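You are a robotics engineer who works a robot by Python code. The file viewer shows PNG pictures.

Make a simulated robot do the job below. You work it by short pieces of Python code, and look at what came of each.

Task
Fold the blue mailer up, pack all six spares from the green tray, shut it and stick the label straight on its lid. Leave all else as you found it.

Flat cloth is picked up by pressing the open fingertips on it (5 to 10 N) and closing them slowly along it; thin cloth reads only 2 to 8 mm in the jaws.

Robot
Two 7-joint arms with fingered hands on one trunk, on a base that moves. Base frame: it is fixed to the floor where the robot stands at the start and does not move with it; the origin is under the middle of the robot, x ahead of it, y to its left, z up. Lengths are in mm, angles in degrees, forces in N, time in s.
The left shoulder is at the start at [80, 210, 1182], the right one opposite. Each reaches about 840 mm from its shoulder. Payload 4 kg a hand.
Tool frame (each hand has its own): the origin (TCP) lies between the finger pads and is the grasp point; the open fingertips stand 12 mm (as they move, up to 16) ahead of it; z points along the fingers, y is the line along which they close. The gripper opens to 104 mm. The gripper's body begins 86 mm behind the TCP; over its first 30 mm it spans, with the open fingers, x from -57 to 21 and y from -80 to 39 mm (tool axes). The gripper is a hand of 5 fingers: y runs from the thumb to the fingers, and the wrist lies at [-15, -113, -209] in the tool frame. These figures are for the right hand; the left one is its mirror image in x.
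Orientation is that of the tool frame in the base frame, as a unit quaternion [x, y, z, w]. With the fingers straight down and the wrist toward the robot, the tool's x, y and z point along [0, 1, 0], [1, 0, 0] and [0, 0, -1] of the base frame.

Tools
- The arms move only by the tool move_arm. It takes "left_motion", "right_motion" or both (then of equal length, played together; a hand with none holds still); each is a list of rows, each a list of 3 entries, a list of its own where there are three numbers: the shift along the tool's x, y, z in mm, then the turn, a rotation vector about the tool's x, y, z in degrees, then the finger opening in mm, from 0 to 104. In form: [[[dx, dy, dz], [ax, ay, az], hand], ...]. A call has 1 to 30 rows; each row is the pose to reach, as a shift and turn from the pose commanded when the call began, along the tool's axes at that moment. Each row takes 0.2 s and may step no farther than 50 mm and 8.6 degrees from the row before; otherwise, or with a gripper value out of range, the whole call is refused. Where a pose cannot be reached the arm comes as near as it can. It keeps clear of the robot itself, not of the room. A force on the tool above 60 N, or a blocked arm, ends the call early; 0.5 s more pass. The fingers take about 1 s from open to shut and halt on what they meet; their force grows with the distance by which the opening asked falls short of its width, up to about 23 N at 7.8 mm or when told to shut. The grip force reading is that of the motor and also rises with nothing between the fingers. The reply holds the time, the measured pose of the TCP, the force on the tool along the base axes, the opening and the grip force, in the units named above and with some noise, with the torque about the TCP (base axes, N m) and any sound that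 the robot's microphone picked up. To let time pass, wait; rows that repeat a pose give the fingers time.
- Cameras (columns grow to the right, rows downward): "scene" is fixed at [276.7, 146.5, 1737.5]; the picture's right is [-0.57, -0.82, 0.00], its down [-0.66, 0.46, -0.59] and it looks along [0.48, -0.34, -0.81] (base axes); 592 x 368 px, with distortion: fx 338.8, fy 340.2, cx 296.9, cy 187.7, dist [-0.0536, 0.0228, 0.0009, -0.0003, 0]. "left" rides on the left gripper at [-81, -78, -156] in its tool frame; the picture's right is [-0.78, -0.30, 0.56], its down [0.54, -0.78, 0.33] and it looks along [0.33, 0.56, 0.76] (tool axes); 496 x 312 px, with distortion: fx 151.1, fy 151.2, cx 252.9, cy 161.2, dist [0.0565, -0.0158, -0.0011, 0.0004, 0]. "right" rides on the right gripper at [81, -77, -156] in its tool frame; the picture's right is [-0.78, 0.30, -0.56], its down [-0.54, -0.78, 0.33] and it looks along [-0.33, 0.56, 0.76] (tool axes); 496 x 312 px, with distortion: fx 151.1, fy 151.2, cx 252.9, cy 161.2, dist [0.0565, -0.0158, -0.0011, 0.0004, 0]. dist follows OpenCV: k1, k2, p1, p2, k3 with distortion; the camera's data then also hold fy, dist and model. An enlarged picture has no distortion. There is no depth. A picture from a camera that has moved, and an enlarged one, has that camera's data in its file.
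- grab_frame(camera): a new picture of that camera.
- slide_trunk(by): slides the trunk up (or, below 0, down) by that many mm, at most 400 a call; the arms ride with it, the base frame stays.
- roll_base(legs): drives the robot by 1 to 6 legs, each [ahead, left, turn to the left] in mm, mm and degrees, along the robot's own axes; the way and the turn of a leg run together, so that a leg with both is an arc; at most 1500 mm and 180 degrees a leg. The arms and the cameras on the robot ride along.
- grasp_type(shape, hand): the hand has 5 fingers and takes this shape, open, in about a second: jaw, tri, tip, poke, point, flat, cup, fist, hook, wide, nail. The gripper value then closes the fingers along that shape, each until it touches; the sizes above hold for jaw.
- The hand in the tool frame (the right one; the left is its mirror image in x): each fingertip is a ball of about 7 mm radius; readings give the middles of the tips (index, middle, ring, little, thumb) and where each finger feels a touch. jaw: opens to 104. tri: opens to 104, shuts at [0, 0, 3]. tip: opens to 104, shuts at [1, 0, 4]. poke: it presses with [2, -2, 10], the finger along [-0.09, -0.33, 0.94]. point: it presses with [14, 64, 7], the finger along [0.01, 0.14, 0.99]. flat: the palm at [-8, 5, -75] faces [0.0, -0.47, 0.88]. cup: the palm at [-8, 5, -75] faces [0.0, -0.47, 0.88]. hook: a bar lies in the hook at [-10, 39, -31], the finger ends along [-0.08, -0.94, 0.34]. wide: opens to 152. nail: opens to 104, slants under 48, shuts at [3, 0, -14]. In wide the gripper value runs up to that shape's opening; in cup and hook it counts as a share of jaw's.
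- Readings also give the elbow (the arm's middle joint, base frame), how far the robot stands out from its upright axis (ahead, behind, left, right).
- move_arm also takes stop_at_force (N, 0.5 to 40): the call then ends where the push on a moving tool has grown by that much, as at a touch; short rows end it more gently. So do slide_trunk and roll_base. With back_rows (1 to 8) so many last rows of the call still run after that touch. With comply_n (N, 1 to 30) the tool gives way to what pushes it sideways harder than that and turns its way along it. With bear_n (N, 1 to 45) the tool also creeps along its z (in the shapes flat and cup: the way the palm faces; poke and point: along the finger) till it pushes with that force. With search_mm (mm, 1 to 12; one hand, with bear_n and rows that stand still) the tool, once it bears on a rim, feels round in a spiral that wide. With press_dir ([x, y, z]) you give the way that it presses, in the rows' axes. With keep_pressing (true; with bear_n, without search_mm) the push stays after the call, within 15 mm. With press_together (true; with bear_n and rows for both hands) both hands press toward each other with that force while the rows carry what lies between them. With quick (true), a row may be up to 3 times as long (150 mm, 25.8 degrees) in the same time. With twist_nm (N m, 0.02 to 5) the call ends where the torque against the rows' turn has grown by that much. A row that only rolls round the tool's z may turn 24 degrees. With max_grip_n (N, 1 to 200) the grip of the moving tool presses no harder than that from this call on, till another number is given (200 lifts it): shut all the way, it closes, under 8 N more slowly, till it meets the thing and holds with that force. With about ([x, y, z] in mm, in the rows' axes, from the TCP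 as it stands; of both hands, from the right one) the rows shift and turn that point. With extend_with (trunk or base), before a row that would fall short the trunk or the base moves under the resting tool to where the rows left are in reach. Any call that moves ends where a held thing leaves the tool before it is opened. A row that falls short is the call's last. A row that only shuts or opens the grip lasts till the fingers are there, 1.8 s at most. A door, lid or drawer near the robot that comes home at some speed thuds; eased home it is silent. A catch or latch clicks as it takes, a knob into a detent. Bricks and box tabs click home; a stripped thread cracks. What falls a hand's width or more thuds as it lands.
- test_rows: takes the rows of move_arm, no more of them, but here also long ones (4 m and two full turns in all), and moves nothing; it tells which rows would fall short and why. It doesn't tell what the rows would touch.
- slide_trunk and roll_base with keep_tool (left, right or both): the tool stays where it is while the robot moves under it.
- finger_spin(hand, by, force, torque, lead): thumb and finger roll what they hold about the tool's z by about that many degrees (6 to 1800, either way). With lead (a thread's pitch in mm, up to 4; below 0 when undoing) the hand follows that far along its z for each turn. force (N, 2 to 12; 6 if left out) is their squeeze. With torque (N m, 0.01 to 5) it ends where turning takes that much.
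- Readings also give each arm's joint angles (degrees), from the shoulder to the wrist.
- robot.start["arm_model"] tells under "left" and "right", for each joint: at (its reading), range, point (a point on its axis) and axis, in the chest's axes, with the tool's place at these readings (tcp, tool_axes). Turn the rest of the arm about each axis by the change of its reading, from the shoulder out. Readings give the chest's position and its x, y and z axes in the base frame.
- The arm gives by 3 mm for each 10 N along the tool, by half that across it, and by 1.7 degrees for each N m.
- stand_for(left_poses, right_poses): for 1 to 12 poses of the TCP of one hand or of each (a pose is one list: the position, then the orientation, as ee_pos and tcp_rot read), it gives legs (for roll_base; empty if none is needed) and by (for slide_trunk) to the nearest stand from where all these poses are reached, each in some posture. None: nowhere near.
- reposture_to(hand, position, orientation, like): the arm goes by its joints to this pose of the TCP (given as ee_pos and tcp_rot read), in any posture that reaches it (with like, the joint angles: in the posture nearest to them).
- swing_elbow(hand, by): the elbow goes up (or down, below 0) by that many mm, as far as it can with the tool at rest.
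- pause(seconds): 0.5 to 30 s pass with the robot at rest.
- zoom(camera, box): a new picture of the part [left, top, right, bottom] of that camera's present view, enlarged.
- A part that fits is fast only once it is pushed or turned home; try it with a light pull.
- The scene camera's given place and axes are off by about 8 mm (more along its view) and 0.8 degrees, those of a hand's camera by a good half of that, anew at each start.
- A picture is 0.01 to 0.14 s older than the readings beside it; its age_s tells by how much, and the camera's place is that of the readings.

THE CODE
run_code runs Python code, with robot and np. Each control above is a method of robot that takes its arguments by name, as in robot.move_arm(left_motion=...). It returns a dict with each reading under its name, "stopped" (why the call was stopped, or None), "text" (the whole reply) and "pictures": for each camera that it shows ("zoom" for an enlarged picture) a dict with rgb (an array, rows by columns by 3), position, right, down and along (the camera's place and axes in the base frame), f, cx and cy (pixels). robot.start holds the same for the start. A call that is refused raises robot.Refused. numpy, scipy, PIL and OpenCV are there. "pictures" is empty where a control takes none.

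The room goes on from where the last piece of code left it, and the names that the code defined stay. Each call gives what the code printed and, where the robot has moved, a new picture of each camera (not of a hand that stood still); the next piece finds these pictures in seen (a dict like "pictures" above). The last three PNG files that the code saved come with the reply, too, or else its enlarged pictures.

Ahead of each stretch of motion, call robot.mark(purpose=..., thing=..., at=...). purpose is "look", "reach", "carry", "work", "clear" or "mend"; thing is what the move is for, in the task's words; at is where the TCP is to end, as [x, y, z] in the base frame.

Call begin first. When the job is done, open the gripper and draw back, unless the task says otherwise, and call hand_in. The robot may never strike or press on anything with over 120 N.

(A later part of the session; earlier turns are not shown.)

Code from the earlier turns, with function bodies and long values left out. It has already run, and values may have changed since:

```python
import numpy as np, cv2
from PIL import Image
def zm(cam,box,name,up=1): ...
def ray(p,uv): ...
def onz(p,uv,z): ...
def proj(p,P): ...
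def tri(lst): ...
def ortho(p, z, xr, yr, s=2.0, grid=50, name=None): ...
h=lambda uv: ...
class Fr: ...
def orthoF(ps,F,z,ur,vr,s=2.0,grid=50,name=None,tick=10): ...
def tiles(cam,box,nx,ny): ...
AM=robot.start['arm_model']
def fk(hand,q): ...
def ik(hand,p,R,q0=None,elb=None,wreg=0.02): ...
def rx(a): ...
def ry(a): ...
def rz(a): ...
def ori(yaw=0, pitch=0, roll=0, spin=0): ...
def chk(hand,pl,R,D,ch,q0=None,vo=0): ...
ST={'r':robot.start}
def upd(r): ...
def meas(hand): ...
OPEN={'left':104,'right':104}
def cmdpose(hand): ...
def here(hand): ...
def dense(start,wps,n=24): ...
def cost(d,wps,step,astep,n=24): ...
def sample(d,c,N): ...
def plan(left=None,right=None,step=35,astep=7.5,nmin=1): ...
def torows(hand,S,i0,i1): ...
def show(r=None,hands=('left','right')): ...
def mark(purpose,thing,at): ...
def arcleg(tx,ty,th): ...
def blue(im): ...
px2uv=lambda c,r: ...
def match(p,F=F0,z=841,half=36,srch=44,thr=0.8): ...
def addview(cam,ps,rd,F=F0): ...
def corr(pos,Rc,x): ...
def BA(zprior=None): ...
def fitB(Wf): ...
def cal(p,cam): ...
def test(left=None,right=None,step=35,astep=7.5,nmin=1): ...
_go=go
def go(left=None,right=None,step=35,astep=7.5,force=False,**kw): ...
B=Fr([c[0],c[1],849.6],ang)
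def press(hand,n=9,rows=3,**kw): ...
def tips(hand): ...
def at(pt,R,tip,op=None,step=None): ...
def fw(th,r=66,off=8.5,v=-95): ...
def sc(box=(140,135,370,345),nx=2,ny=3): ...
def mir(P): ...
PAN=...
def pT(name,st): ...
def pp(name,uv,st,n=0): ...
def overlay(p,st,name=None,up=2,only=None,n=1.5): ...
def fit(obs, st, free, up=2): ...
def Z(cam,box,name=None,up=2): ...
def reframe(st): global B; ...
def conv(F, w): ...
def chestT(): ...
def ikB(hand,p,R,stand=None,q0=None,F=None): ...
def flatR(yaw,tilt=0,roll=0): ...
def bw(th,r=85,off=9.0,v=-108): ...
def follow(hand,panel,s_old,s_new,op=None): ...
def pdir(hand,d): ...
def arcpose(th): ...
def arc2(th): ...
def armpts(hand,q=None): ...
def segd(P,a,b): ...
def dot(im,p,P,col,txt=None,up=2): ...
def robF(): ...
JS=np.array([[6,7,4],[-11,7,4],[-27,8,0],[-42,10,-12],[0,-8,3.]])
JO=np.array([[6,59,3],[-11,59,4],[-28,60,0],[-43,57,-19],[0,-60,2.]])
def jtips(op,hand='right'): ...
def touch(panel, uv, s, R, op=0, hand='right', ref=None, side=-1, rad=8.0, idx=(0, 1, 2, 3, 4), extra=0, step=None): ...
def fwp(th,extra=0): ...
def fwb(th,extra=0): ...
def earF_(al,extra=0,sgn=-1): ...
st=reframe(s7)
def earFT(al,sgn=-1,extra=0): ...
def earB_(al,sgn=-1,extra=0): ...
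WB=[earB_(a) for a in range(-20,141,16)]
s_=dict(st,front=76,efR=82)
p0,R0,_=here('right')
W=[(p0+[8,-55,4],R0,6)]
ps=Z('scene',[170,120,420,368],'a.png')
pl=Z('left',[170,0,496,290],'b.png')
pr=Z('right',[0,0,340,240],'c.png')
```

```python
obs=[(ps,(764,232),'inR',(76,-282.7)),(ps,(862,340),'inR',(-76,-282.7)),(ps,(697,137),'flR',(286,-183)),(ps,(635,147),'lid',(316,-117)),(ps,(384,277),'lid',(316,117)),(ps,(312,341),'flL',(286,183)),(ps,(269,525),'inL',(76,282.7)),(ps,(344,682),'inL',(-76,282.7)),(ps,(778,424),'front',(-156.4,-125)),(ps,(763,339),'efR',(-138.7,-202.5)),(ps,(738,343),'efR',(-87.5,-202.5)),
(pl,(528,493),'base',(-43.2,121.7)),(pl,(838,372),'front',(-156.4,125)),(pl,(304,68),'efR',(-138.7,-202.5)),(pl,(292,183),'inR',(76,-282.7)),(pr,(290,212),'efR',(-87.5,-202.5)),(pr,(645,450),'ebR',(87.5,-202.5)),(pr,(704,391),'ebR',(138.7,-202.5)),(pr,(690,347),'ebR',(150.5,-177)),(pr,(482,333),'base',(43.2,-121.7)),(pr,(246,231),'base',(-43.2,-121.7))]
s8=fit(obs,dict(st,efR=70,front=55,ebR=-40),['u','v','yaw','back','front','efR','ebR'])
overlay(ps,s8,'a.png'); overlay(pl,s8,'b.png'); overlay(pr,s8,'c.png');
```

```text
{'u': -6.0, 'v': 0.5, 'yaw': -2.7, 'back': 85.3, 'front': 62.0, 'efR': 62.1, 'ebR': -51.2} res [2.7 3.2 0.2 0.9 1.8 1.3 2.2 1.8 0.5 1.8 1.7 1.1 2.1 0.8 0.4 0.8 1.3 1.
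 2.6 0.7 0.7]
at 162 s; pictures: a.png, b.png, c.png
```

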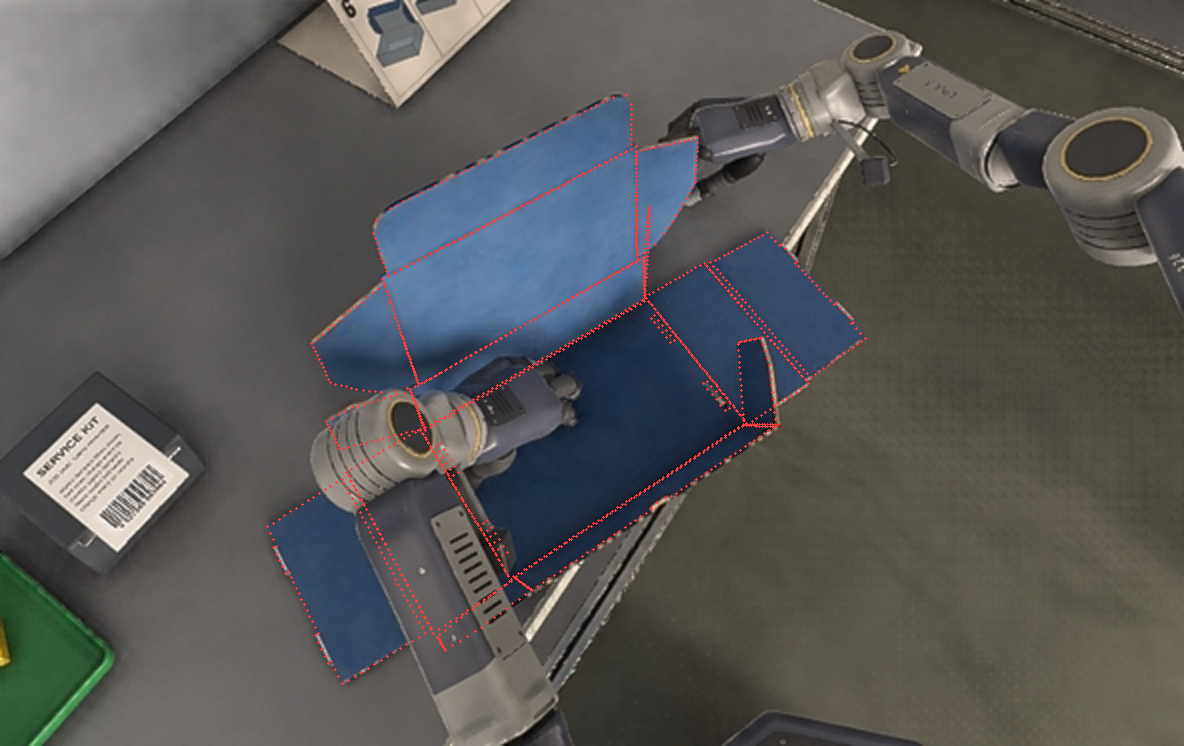

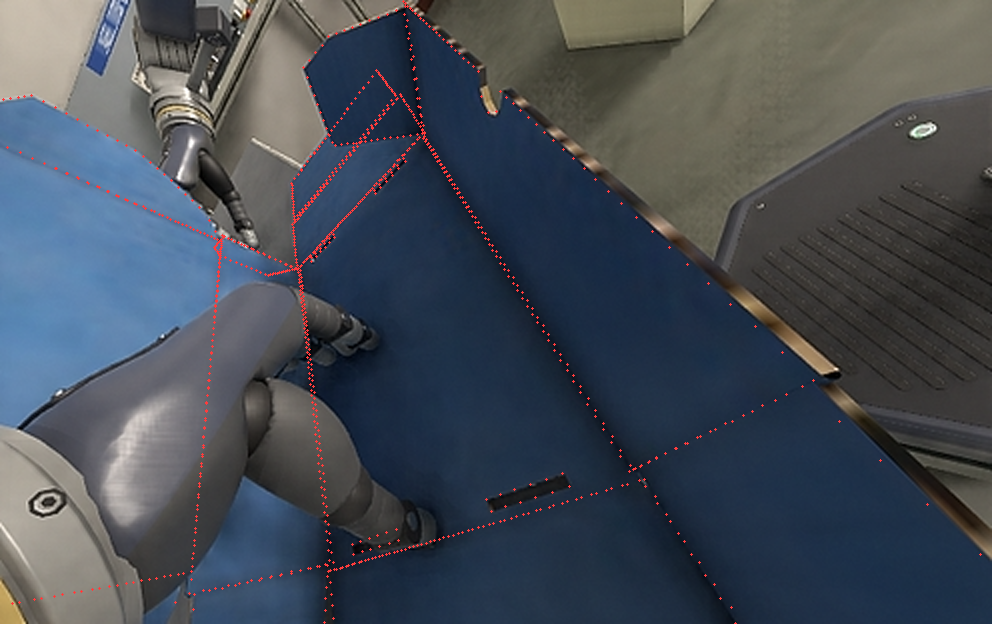

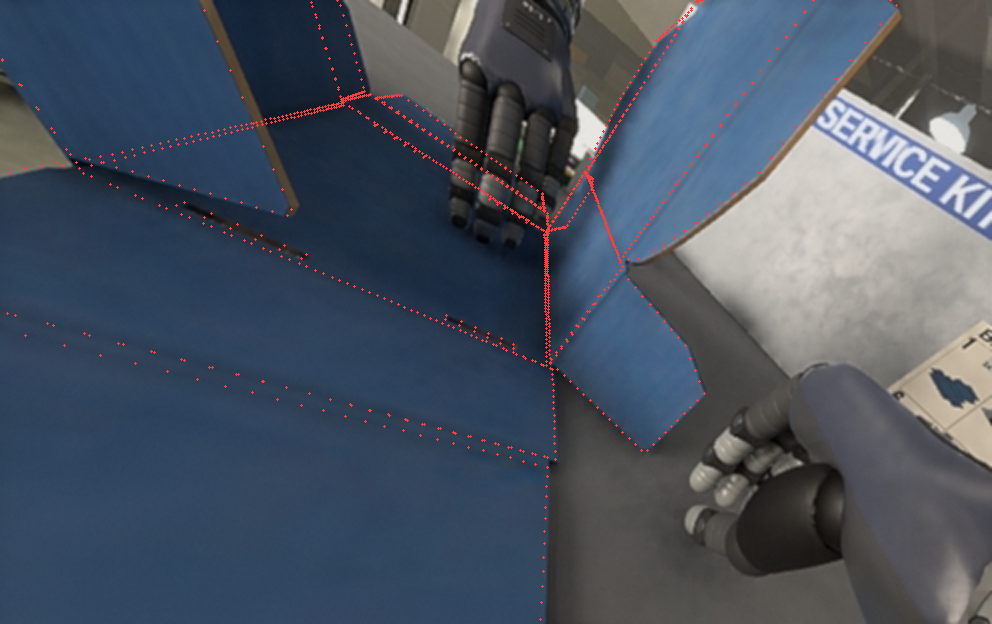

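```python
st=reframe(s8)
qa=Z('right',[228,125,328,230],'a.png'); qb=Z('left',[195,20,275,130],'b.png'); qc=Z('left',[180,115,300,265],'c.png')
print(ST['r']['right_fingertips'],ST['r']['left_fingertips'])
```

```text
[[5.8, 10.2, 3.7], [-11.5, 10.1, 3.7], [-27.7, 10.8, 0.4], [-42.4, 13.0, -12.2], [-0.2, -11.4, 3.1]] [[-5.0, 53.8, 3.8], [11.6, 59.0, 4.0], [27.4, 59.5, 1.0], [42.9, 56.6, -18.9], [0.3, -59.8, 1.5]]
at 165 s; pictures: a.png, b.png, c.png
```

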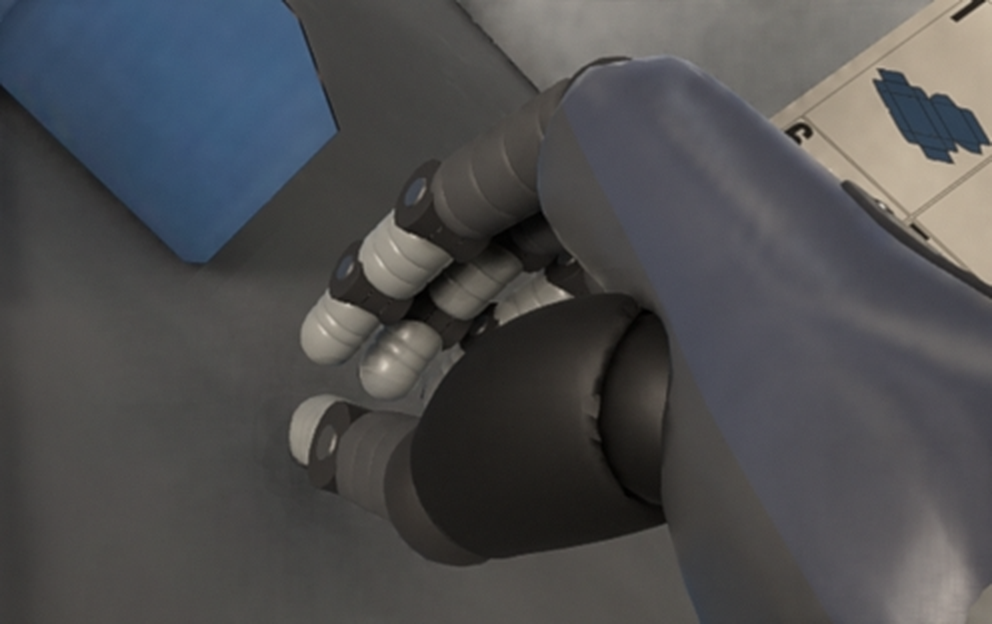

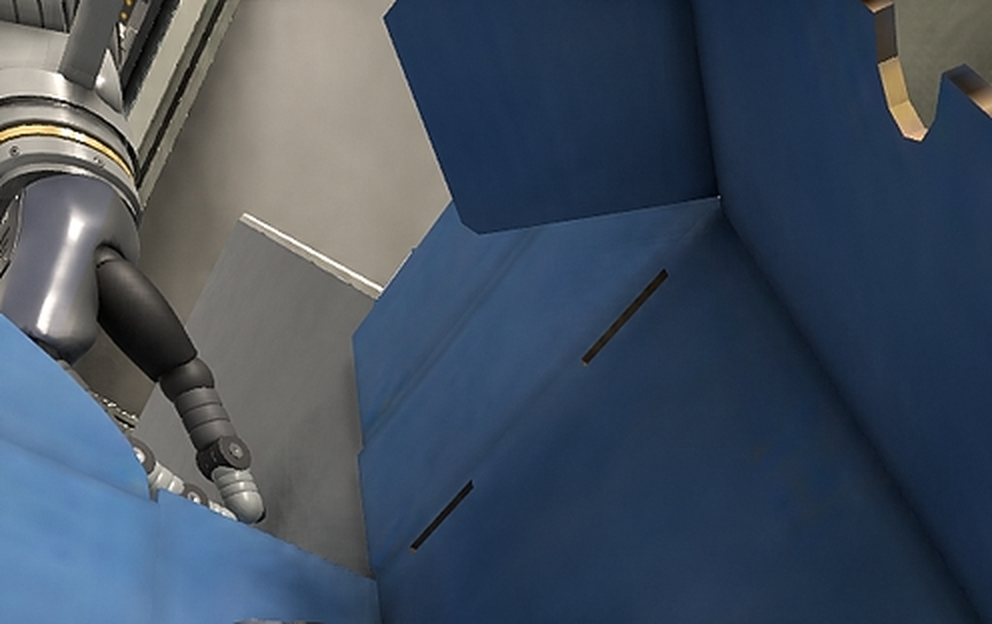

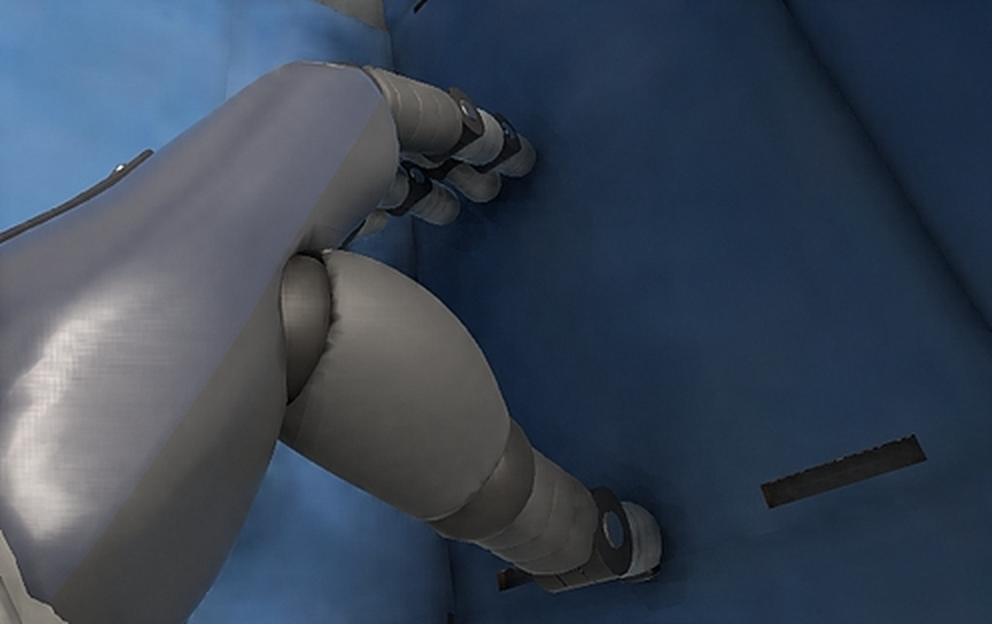

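```python
import inspect
ps=cal(robot.grab_frame(camera='scene')['pictures']['scene'],'scene')
Image.fromarray(ps['rgb']).resize((1184,736),Image.LANCZOS).save('s.png')
pr=cal(robot.grab_frame(camera='right')['pictures']['right'],'right')
overlay(pr,st,'r.png')
pl=cal(robot.grab_frame(camera='left')['pictures']['left'],'left')
overlay(pl,st,'l.png')
```

```text
at 168 s; pictures: s.png, r.png, l.png
```

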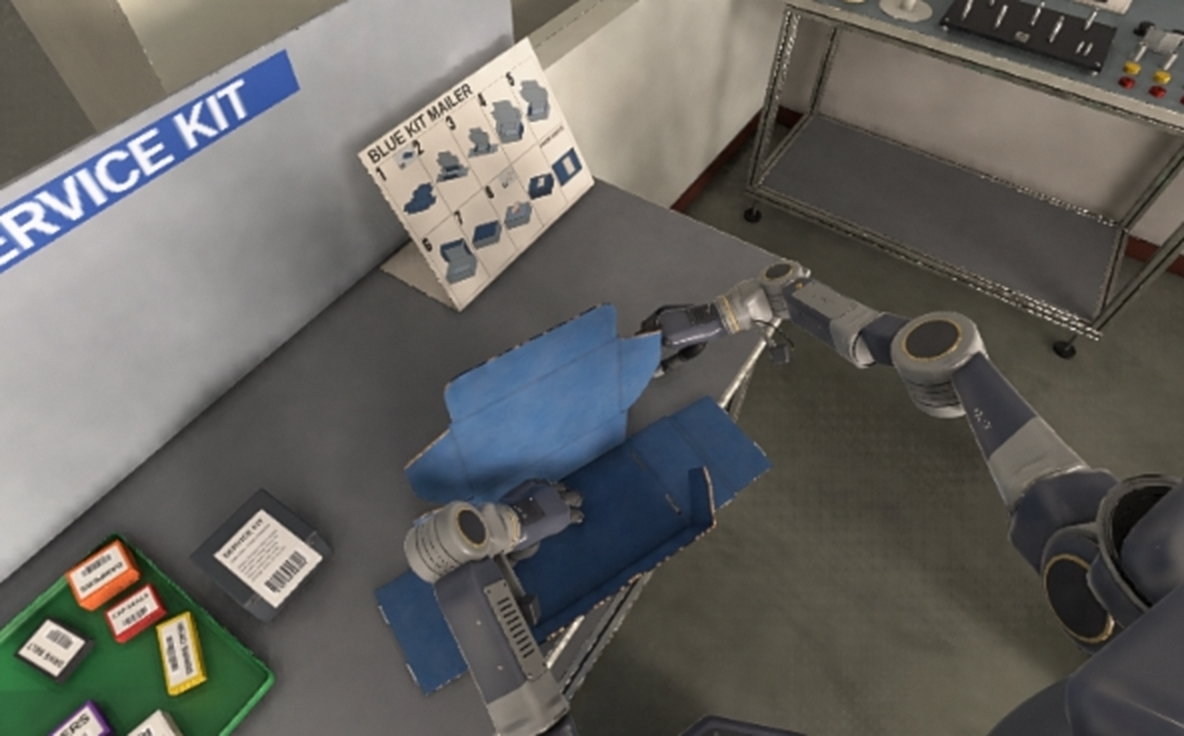

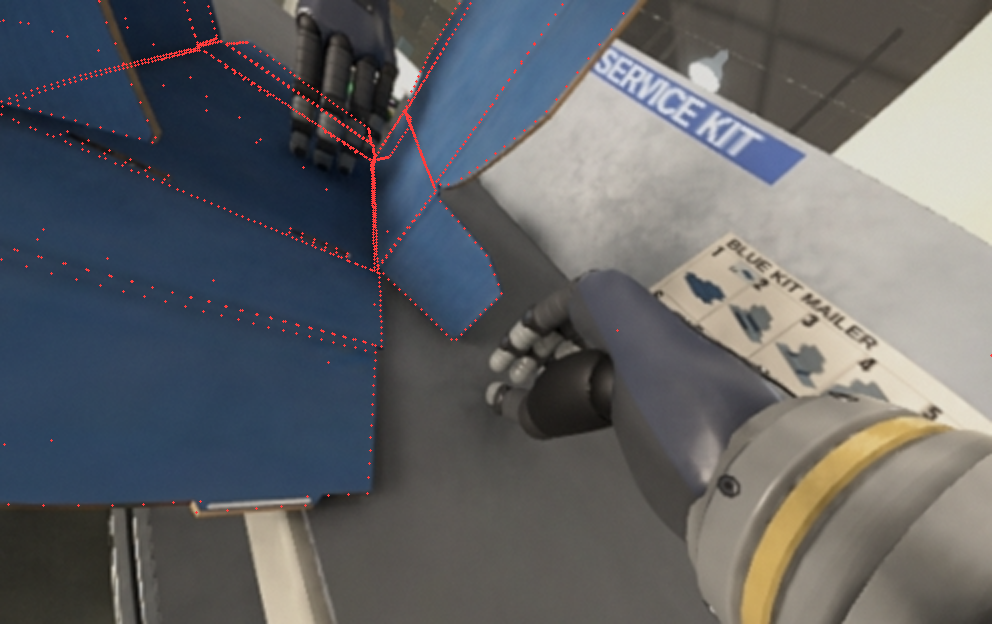

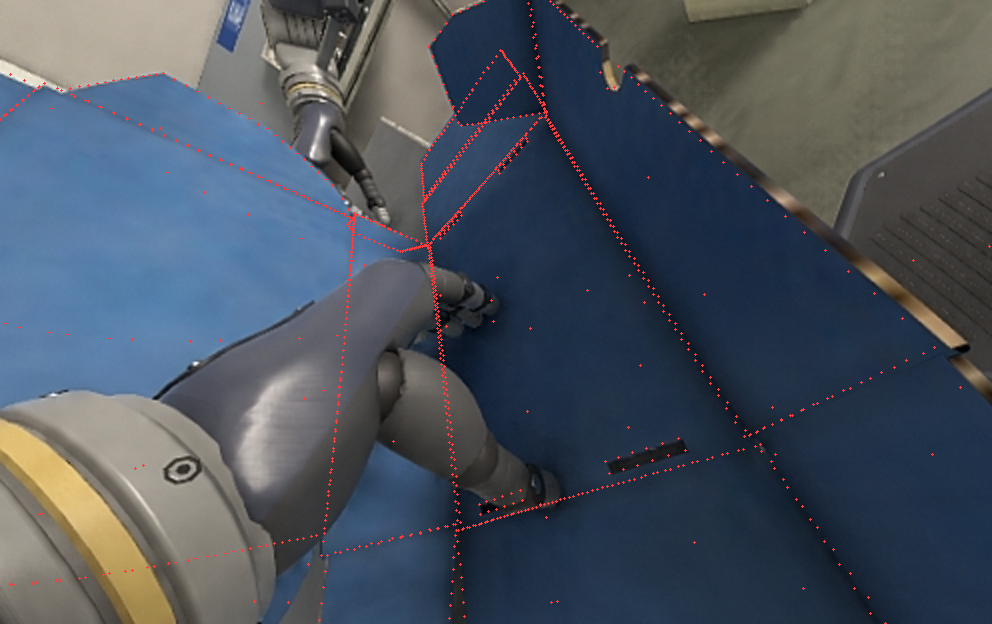

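```python
qa=Z('right',(225,120,345,230),'qa.png')
qb=Z('left',(130,35,220,125),'qb.png')
qc=Z('right',(130,0,215,95),'qc.png')
print(qa['rgb'].shape,qb['rgb'].shape,qc['rgb'].shape)
print(ST['r']['right_fingertips'],ST['r']['left_fingertips'])
print(JS,JO)
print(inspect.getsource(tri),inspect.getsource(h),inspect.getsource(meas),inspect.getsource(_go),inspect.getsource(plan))
```

```text
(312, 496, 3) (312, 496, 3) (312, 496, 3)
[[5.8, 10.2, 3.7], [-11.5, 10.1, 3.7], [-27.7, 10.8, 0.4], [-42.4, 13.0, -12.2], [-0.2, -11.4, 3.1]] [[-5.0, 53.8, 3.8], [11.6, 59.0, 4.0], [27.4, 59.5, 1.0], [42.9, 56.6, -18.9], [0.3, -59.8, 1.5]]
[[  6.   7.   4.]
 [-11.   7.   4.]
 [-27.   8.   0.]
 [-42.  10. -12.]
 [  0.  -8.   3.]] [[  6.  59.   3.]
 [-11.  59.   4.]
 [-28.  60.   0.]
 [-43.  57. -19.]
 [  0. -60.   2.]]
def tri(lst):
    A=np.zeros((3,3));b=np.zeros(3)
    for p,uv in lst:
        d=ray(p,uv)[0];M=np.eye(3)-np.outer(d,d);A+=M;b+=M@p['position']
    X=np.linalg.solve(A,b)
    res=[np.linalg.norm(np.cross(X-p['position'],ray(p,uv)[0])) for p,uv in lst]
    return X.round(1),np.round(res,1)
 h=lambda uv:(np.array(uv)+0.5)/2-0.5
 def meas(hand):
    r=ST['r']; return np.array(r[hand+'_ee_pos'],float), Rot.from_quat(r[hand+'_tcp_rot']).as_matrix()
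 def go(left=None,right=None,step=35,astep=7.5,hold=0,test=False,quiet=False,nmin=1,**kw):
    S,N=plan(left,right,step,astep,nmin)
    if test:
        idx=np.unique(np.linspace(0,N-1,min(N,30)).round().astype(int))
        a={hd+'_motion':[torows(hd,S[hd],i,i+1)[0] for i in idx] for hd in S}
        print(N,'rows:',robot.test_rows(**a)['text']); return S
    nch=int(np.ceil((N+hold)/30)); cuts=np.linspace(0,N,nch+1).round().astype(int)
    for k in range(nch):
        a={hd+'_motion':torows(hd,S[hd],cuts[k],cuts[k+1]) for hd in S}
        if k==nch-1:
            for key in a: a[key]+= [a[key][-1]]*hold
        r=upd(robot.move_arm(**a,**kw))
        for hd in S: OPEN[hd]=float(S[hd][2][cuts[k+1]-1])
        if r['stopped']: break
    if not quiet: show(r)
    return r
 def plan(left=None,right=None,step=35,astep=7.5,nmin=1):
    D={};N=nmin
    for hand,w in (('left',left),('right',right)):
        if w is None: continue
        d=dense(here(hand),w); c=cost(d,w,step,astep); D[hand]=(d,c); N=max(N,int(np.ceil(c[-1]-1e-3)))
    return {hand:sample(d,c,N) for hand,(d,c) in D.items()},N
at 171 s; pictures: qa.png, qb.png, qc.png
```

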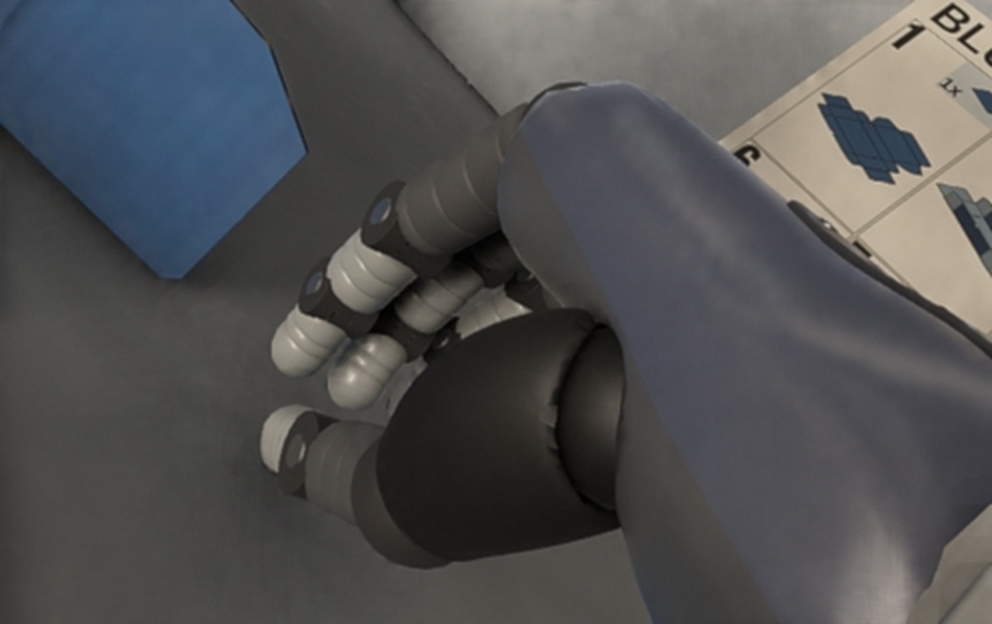

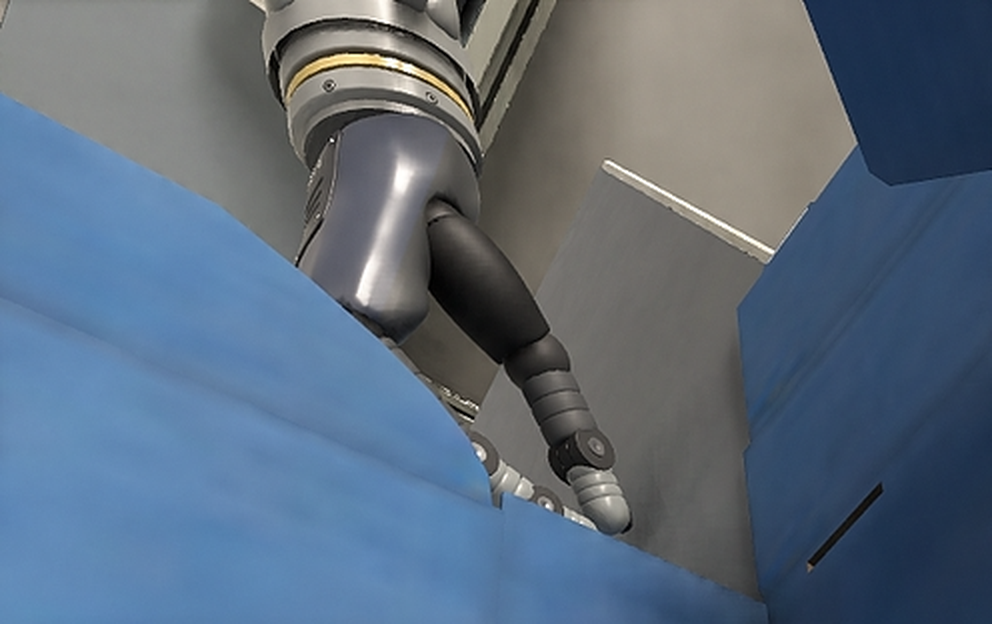

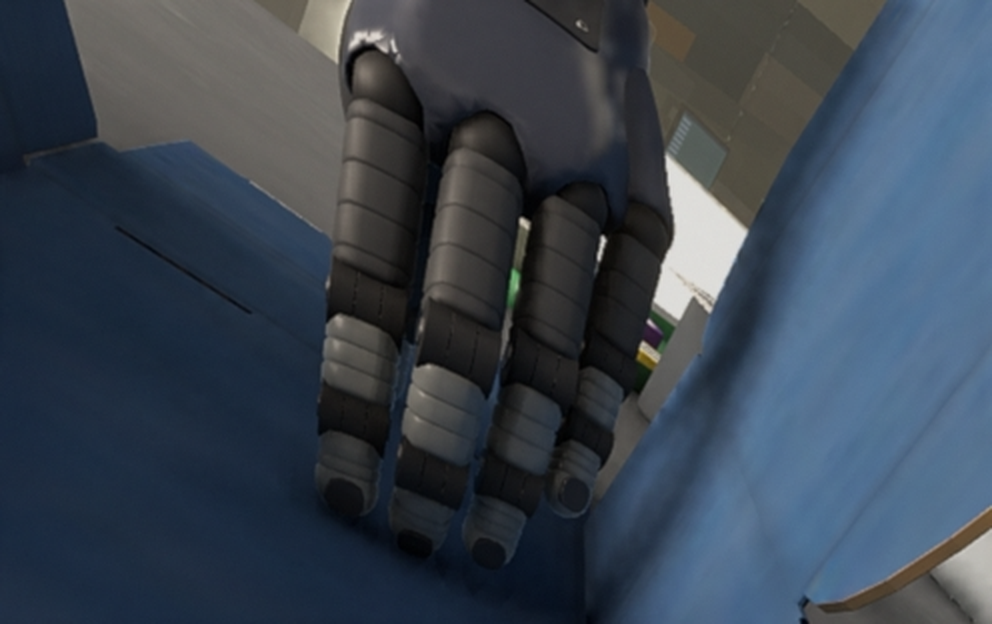

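```python
p,R=meas('right')
for n,a,b in [('iPIP',(382,211),(480,453)),('iDIP',(312,285),(546,502)),('tIP',(296,450),(596,447)),('tMCP',(420,495),(537,358)),('tCMC',(615,415),(440,215)),('iMCP',(560,150),(385,315)),('ttip',(290,440),(612,515))]:
    X,res=tri([(qa,h(a)),(qb,h(b))]); print(n,(R.T@(X-p)).round(0),res)
# left hand, open: joints in plane x=-6 from the left camera
qd=Z('left',(150,110,300,280),'qd.png')
print(qd['rgb'].shape)
```

```text
iPIP [ 17.  25. -33.] [1.5 1.5]
iDIP [15. 16. -9.] [0.7 0.7]
tIP [  9. -22. -15.] [0.9 0.9]
tMCP [  3. -33. -50.] [0.9 0.9]
tCMC [ 14. -32. -98.] [0.1 0.1]
iMCP [ 16.  16. -80.] [2.5 2.5]
ttip [  1. -13.   6.] [1.4 1.4]
(312, 496, 3)
at 173 s; pictures: qd.png
```

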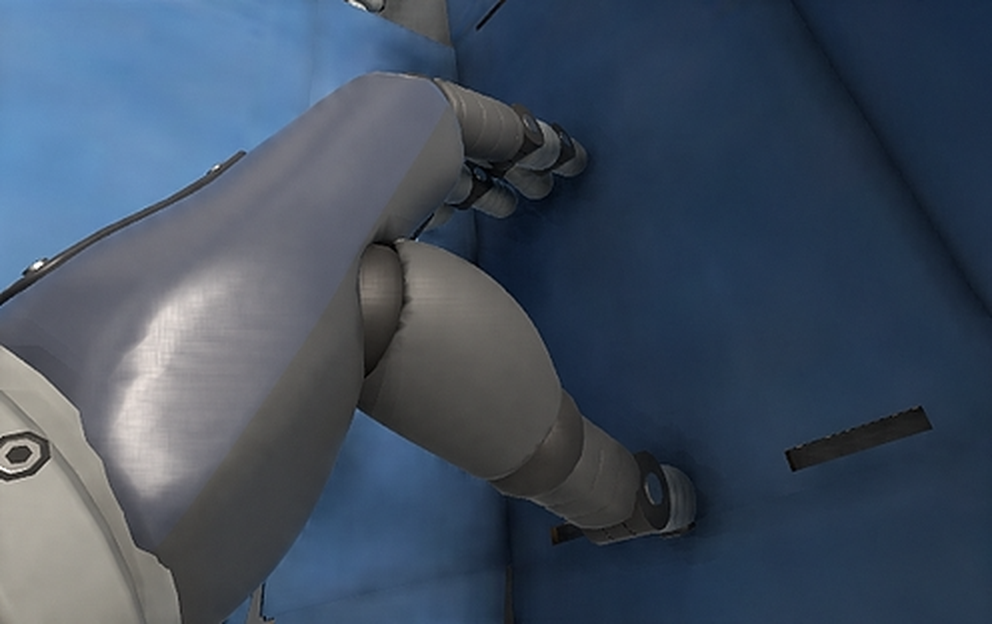

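```python
def handS(op,hand='right'):
    f=op/104; T=JS+(JO-JS)*f
    L=lambda a,b:np.array(a,float)+(np.array(b,float)-np.array(a,float))*(f-0.058)/0.942
    ch={'idx':[((9,17,-76),12),(L((8,25,-33),(8,48,-43)),9),(L((7,16,-9),(7,57,-17)),8),(T[0],7.3)],
        'mid':[((-10,22,-78),12),(L((-10,30,-32),(-10,58,-46)),9),(L((-11,19,-8),(-11,65,-18)),8),(T[1],7.3)],
        'rng':[((-28,19,-77),11),(L((-28,27,-34),(-28,52,-46)),9),(L((-27,18,-11),(-28,60,-20)),8),(T[2],7.2)],
        'lit':[((-46,12,-80),11),(L((-45,22,-44),(-45,40,-55)),8),(L((-43,18,-25),(-44,51,-36)),7.5),(T[3],7)],
        'thb':[((9,-32,-98),14),(L((6,-34,-74),(7,-43,-77)),16),(L((3,-33,-50),(4,-52,-54)),11),(L((1,-22,-15),(1,-58,-19)),9.5),(T[4],7.8)],
        'pa1':[((6,8,-84),16),((2,-22,-104),20),((-5,-45,-122),24)],
        'pa2':[((-18,12,-86),16),((-18,-20,-106),20),((-15,-45,-122),24)],
        'pa3':[((-43,5,-86),14),((-38,-22,-106),18),((-26,-45,-122),22)],
        'cuf':[((-15,-66,-148),38),((-15,-113,-209),46)],
        'cam':[((40,-80,-170),14),((84,-84,-166),26)]}
    P=[];Rr=[];N=[]
    for k,c in ch.items():
        for i in range(len(c)-1):
            a,b=np.array(c[i][0],float),np.array(c[i+1][0],float); n=max(2,int(np.ceil(np.linalg.norm(b-a)/(0.6*c[i][1]))))
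            for t in np.linspace(0,1,n+1)[(1 if i else 0):]:
                P.append(a+(b-a)*t); Rr.append(c[i][1]+(c[i+1][1]-c[i][1])*t); N.append(k+('T' if (i==len(c)-2 and t==1) else str(i)))
    P=np.array(P)*([1,1,1] if hand=='right' else [-1,1,1])
    return P,np.array(Rr),np.array(N)
def pdist(P,name,s):
    R,t=pT(name,s); Q=(P-t)@R; V=np.array(PAN[name][3],float); W=np.roll(V,-1,0)
    q=Q[:,None,:2]; e=(W-V)[None]; tt=np.clip(((q-V)*e).sum(2)/(e*e).sum(2),0,1); C=V+tt[...,None]*e
    dd=np.linalg.norm(q-C,axis=2); j=dd.argmin(1); d2=dd.min(1); cp=C[np.arange(len(P)),j]
    cr=((V[None,:,1]>q[...,1])!=(W[None,:,1]>q[...,1]))&(q[...,0]<(W-V)[None,:,0]*(q[...,1]-V[None,:,1])/((W-V)[None,:,1]+1e-12)+V[None,:,0])
    ins=cr.sum(1)%2==1; d2[ins]=0; cp[ins]=Q[ins,:2]
    return np.hypot(d2,Q[:,2])-1.5,cp,np.sign(Q[:,2])
def clear(hand,wp,s,lim=12,skip=(),ret=False):
    p,R,op=wp[:3]; S,r,N=handS(op,hand); P=S@R.T+p; o={}
    for k in PAN:
        if k in skip: continue
        d,cp,sg=pdist(P,k,s); d=d-r; i=d.argmin()
        if d[i]<lim: o[k]=(round(float(d[i]),1),str(N[i]),cp[i].round(0).tolist(),int(sg[i]))
    i=(P[:,2]-r).argmin()
    if P[i,2]-r[i]<lim: o['table']=(round(float(P[i,2]-r[i]),1),str(N[i]))
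    return o
def hclear(wl,wr):
    A,ra,Na=handS(wl[2],'left'); C,rc,Nc=handS(wr[2],'right'); A=A@wl[1].T+wl[0]; C=C@wr[1].T+wr[0]
    D=np.linalg.norm(A[:,None]-C[None],axis=2)-ra[:,None]-rc[None]; i,j=np.unravel_index(D.argmin(),D.shape); return round(float(D[i,j]),1),str(Na[i]),str(Nc[j])
def drawhand(pic,hands,name,up=2):
    im=cv2.resize(pic['rgb'],None,fx=up,fy=up,interpolation=cv2.INTER_CUBIC)
    for hd in hands:
        p,R=meas(hd); S,r,N=handS(OPEN[hd],hd); W=S@R.T+p; uv=(proj(pic,W)+0.5)*up-0.5; z=(W-pic['position'])@np.array(pic['along'])
        for a,rr,zz in zip(uv,r,z):
            if zz>rr+20 and abs(a).max()<5000: cv2.circle(im,(int(a[0]),int(a[1])),int(rr*pic['f']*up/zz),(255,255,0),1)
    Image.fromarray(im).save(name)
drawhand(qb,['right'],'a.png'); drawhand(qc,['left'],'b.png')
qs=Z('scene',(190,110,430,300)); drawhand(qs,['left','right'],'c.png')
print(clear('right',here('right'),st,40)); print(clear('left',here('left'),st,30))
```

```text
{'ebR': (31.3, 'idx1', [126.0, -202.0], 1), 'table': (9.0, 'thbT')}
{'base': (-8.9, 'thbT', [10.0, 120.0], -1), 'back': (17.0, 'litT', [110.0, 8.0], 1), 'lid': (24.9, 'lit0', [156.0, 35.0], 1), 'sideL': (-1.2, 'thbT', [10.0, 128.0], -1), 'table': (-6.7, 'thbT')}
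at 175 s; pictures: a.png, b.png, c.png
```

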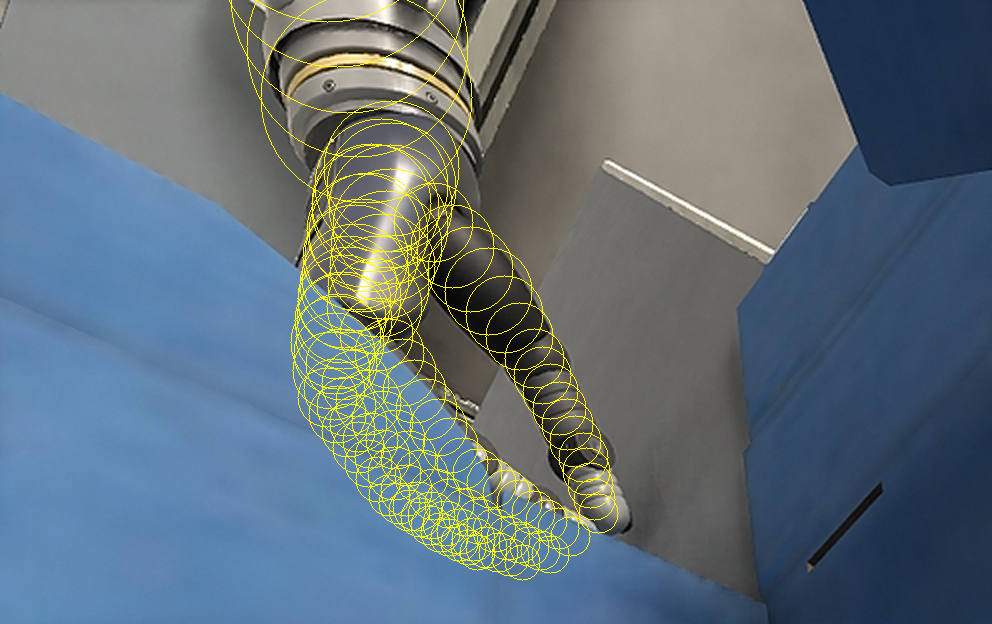

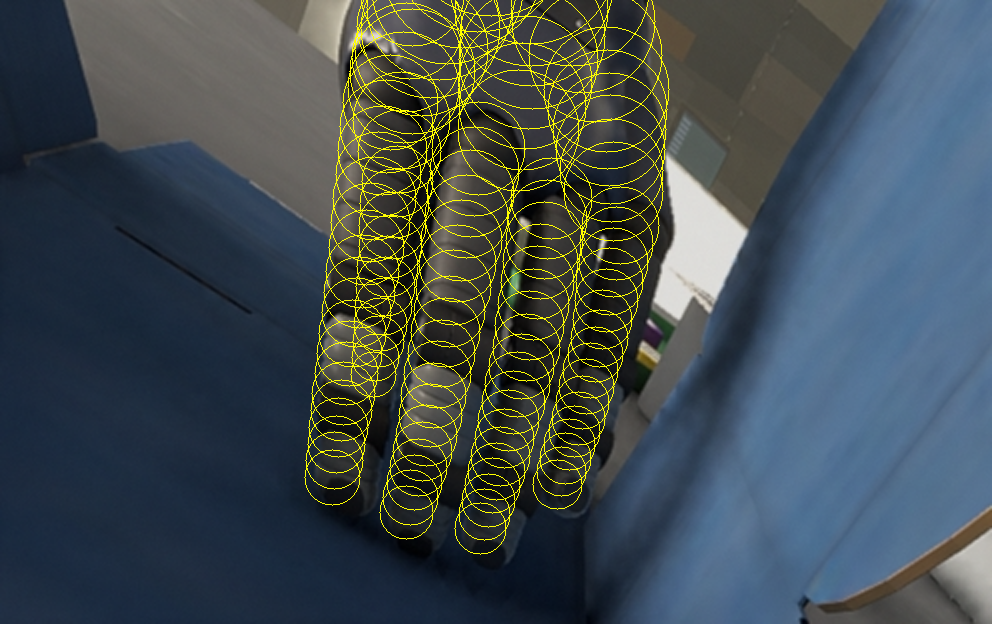

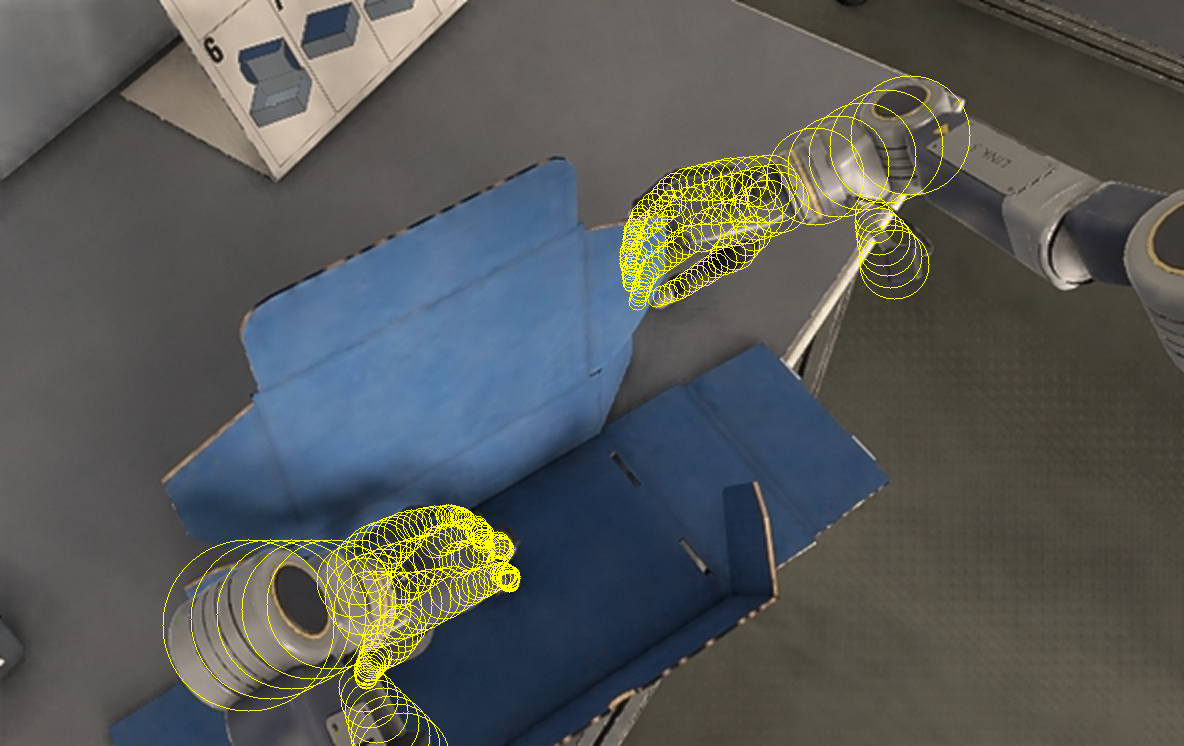

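```python
import itertools,time
def cpose(hand,panel,uv,s,R,op,side=-1,ref='idxT',wmin=None):
    S,r,N=handS(op,hand); Rp,_=pT(panel,s); n=Rp[:,2]*side; Q=S@R.T; i=list(N).index(ref)
    p=pp(panel,uv,s,1.5*side)+n*r[i]-Q[i]
    if wmin is not None: p[2]+=wmin-(p[2]+Q[:,2]-r).min()
    p=p+n*60
    for k in range(200):
        d=(pdist(Q+p,panel,s)[0]-r).min()
        if d<0.2: break
        p=p-n*max(d*0.9,0.2)
    return (p,R,op)
c,Rc=chestT(); print(B.l(c), AM['right']['range'])
def ikerr(hand,p,R,q0=None):
    c,Rc=chestT(); r=ik(hand,Rc.T@(B.w(p)-c),Rc.T@B.R@R,q0 if q0 is not None else ST['r'][hand+'_joint angles']); rg=np.array(AM[hand]['range'])
    return r[1],r[2],np.minimum(r[0]-rg[:,0],rg[:,1]-r[0]).min(),r[0]
t0=time.time()
for al in [-51,-25,0]:
    s=dict(st,ebR=al,back=86 if al<-40 else 92); out=[]
    for yaw,pit,rol,op in itertools.product([30,45,60,75,90],[-15,0,15],[-20,-10,0],[60,104]):
        w=cpose('right','ebR',(100,-187),s,ori(yaw,pit,rol),op,wmin=8)
        cl=clear('right',w,s,25); e=cl.pop('ebR'); cl.pop('table',0); cl.pop('sideR',0); cl.pop('spR',0); cl.pop('inR',0)
        m=min([v[0] for v in cl.values()]+[25])
        if m<5 or e[3]>0: continue
        er=ikerr('right',w[0],w[1])
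        out.append((er[0]+3*er[1]+0.3*(e[2][0]-81)-0.5*m,yaw,pit,rol,op,e,m,round(er[0]),round(er[1]),er[3].round(0).tolist()))
    out.sort(key=lambda x:x[0]); print(al,time.time()-t0)
    for o in out[:8]: print('  ',o[1:])
```

```text
[-499.59293203  -25.58351594  381.5       ] [[-107.0, 107.0], [-66.0, 124.0], [-147.0, 147.0], [2.0, 147.0], [-164.0, 164.0], [-115.0, 115.0], [-172.0, 172.0]]
-51 6.314891576766968
   (90, -15, 0, 60, (0.0, 'idxT', [99.0, -187.0], -1), 25, 0, 0, [7.0, 79.0, -104.0, 13.0, -56.0, 76.0, 90.0])
   (75, -15, 0, 60, (0.2, 'idxT', [99.0, -187.0], -1), 17.4, 0, 0, [16.0, 81.0, -105.0, 30.0, -61.0, 66.0, 112.0])
   (75, 0, 0, 104, (0.1, 'idx0', [146.0, -186.0], -1), 25, 0, 0, [22.0, 77.0, -103.0, 28.0, -46.0, 64.0, 96.0])
   (75, 15, 0, 104, (0.1, 'idx1', [147.0, -185.0], -1), 25, 0, 0, [29.0, 74.0, -101.0, 28.0, -32.0, 66.0, 84.0])
   (75, 15, 0, 60, (0.2, 'idx1', [147.0, -185.0], -1), 25, 0, 0, [26.0, 73.0, -101.0, 27.0, -32.0, 65.0, 84.0])
   (90, 0, -10, 104, (0.0, 'idx0', [147.0, -185.0], -1), 25, 0, 0, [17.0, 76.0, -102.0, 20.0, -43.0, 67.0, 75.0])
   (90, 15, -10, 104, (0.1, 'idx1', [147.0, -184.0], -1), 25, 0, 0, [19.0, 73.0, -100.0, 11.0, -29.0, 78.0, 64.0])
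   (75, 0, 0, 60, (0.1, 'idx0', [148.0, -182.0], -1), 25, 0, 0, [21.0, 77.0, -103.0, 29.0, -46.0, 62.0, 98.0])
-25 16.66286277770996
   (90, -15, 0, 60, (0.1, 'idxT', [94.0, -187.0], -1), 25, 0, 0, [17.0, 81.0, -104.0, 28.0, -59.0, 72.0, 94.0])
   (75, -15, 0, 60, (0.0, 'idxT', [94.0, -187.0], -1), 22.7, 0, 0, [24.0, 82.0, -105.0, 41.0, -63.0, 64.0, 114.0])
   (60, -15, 0, 60, (0.0, 'idxT', [94.0, -187.0], -1), 15.8, 0, 0, [28.0, 84.0, -109.0, 51.0, -66.0, 55.0, 135.0])
   (45, -15, 0, 60, (0.2, 'idxT', [94.0, -187.0], -1), 7.7, 0, 0, [28.0, 90.0, -120.0, 59.0, -63.0, 44.0, 156.0])
   (90, 0, 0, 104, (0.1, 'idx0', [141.0, -198.0], -1), 25, 0, 0, [15.0, 76.0, -102.0, 8.0, -43.0, 82.0, 75.0])
   (90, 0, -10, 104, (0.1, 'idx0', [142.0, -196.0], -1), 25, 0, 0, [27.0, 77.0, -102.0, 31.0, -46.0, 66.0, 76.0])
   (75, 0, 0, 104, (0.1, 'idx0', [142.0, -196.0], -1), 25, 0, 0, [31.0, 78.0, -103.0, 37.0, -48.0, 62.0, 97.0])
   (90, 0, -20, 104, (0.1, 'idx0', [142.0, -195.0], -1), 25, 0, 0, [33.0, 76.0, -102.0, 43.0, -48.0, 53.0, 74.0])
0 30.684462308883667
   (60, -15, 0, 60, (0.1, 'idxT', [95.0, -187.0], -1), 11.3, 0, 0, [33.0, 85.0, -110.0, 59.0, -68.0, 53.0, 138.0])
   (45, -15, 0, 60, (0.1, 'idxT', [95.0, -187.0], -1), 8.3, 0, 0, [32.0, 93.0, -123.0, 67.0, -63.0, 40.0, 158.0])
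   (30, -15, 0, 60, (0.0, 'idxT', [95.0, -187.0], -1), 5.1, 0, 0, [22.0, 105.0, -146.0, 72.0, -44.0, 25.0, 171.0])
   (90, 0, -20, 104, (0.1, 'idx0', [139.0, -201.0], -1), 25, 0, 0, [42.0, 76.0, -103.0, 53.0, -51.0, 52.0, 76.0])
   (90, 0, -10, 104, (0.1, 'idx0', [140.0, -198.0], -1), 25, 0, 0, [36.0, 77.0, -103.0, 43.0, -49.0, 63.0, 79.0])
   (90, 0, 0, 104, (0.1, 'idx0', [141.0, -198.0], -1), 25, 0, 0, [28.0, 77.0, -103.0, 29.0, -46.0, 75.0, 81.0])
   (75, 0, 0, 104, (0.1, 'idx0', [141.0, -197.0], -1), 25, 0, 0, [39.0, 78.0, -104.0, 49.0, -51.0, 60.0, 100.0])
   (75, 0, -10, 104, (0.2, 'idx0', [141.0, -197.0], -1), 25, 0, 0, [44.0, 78.0, -105.0, 59.0, -57.0, 48.0, 100.0])
at 175 s; pictures: none, as the robot has not moved
```

```python
t0=time.time()
for al in [25,50,80,110,140]:
    s=dict(st,ebR=al,back=92 if al<60 else 88); out=[]
    for yaw,pit,rol,op in itertools.product([15,30,45,60,75],[-5,10,25,40],[-10,0,10],[60,104]):
        w=cpose('right','ebR',(100,-187),s,ori(yaw,pit,rol),op,wmin=9)
        cl=clear('right',w,s,25); e=cl.pop('ebR'); [cl.pop(k,0) for k in ('table','sideR','spR','inR','base')]
        m=min([v[0] for v in cl.values()]+[25,hclear(here('left'),w)[0]])
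        if m<8 or e[3]>0 or e[2][0]>112: continue
        er=ikerr('right',w[0],w[1])
        out.append((er[0]+3*er[1]+0.3*(e[2][0]-81)-0.5*m+0.3*(e[2][1]+187),yaw,pit,rol,op,e,m,round(er[0]),round(er[1]),er[3].round(0).tolist()))
    out.sort(key=lambda x:x[0]); print(al,time.time()-t0,len(out))
    for o in out[:10]: print('  ',o[1:])
```

```text
Traceback (most recent call last):
  File "code75", line 6, in <module>
    cl=clear('right',w,s,25); e=cl.pop('ebR'); [cl.pop(k,0) for k in ('table','sideR','spR','inR','base')]
                                ~~~~~~^^^^^^^
KeyError: 'ebR'
at 175 s; pictures: none, as the robot has not moved
```

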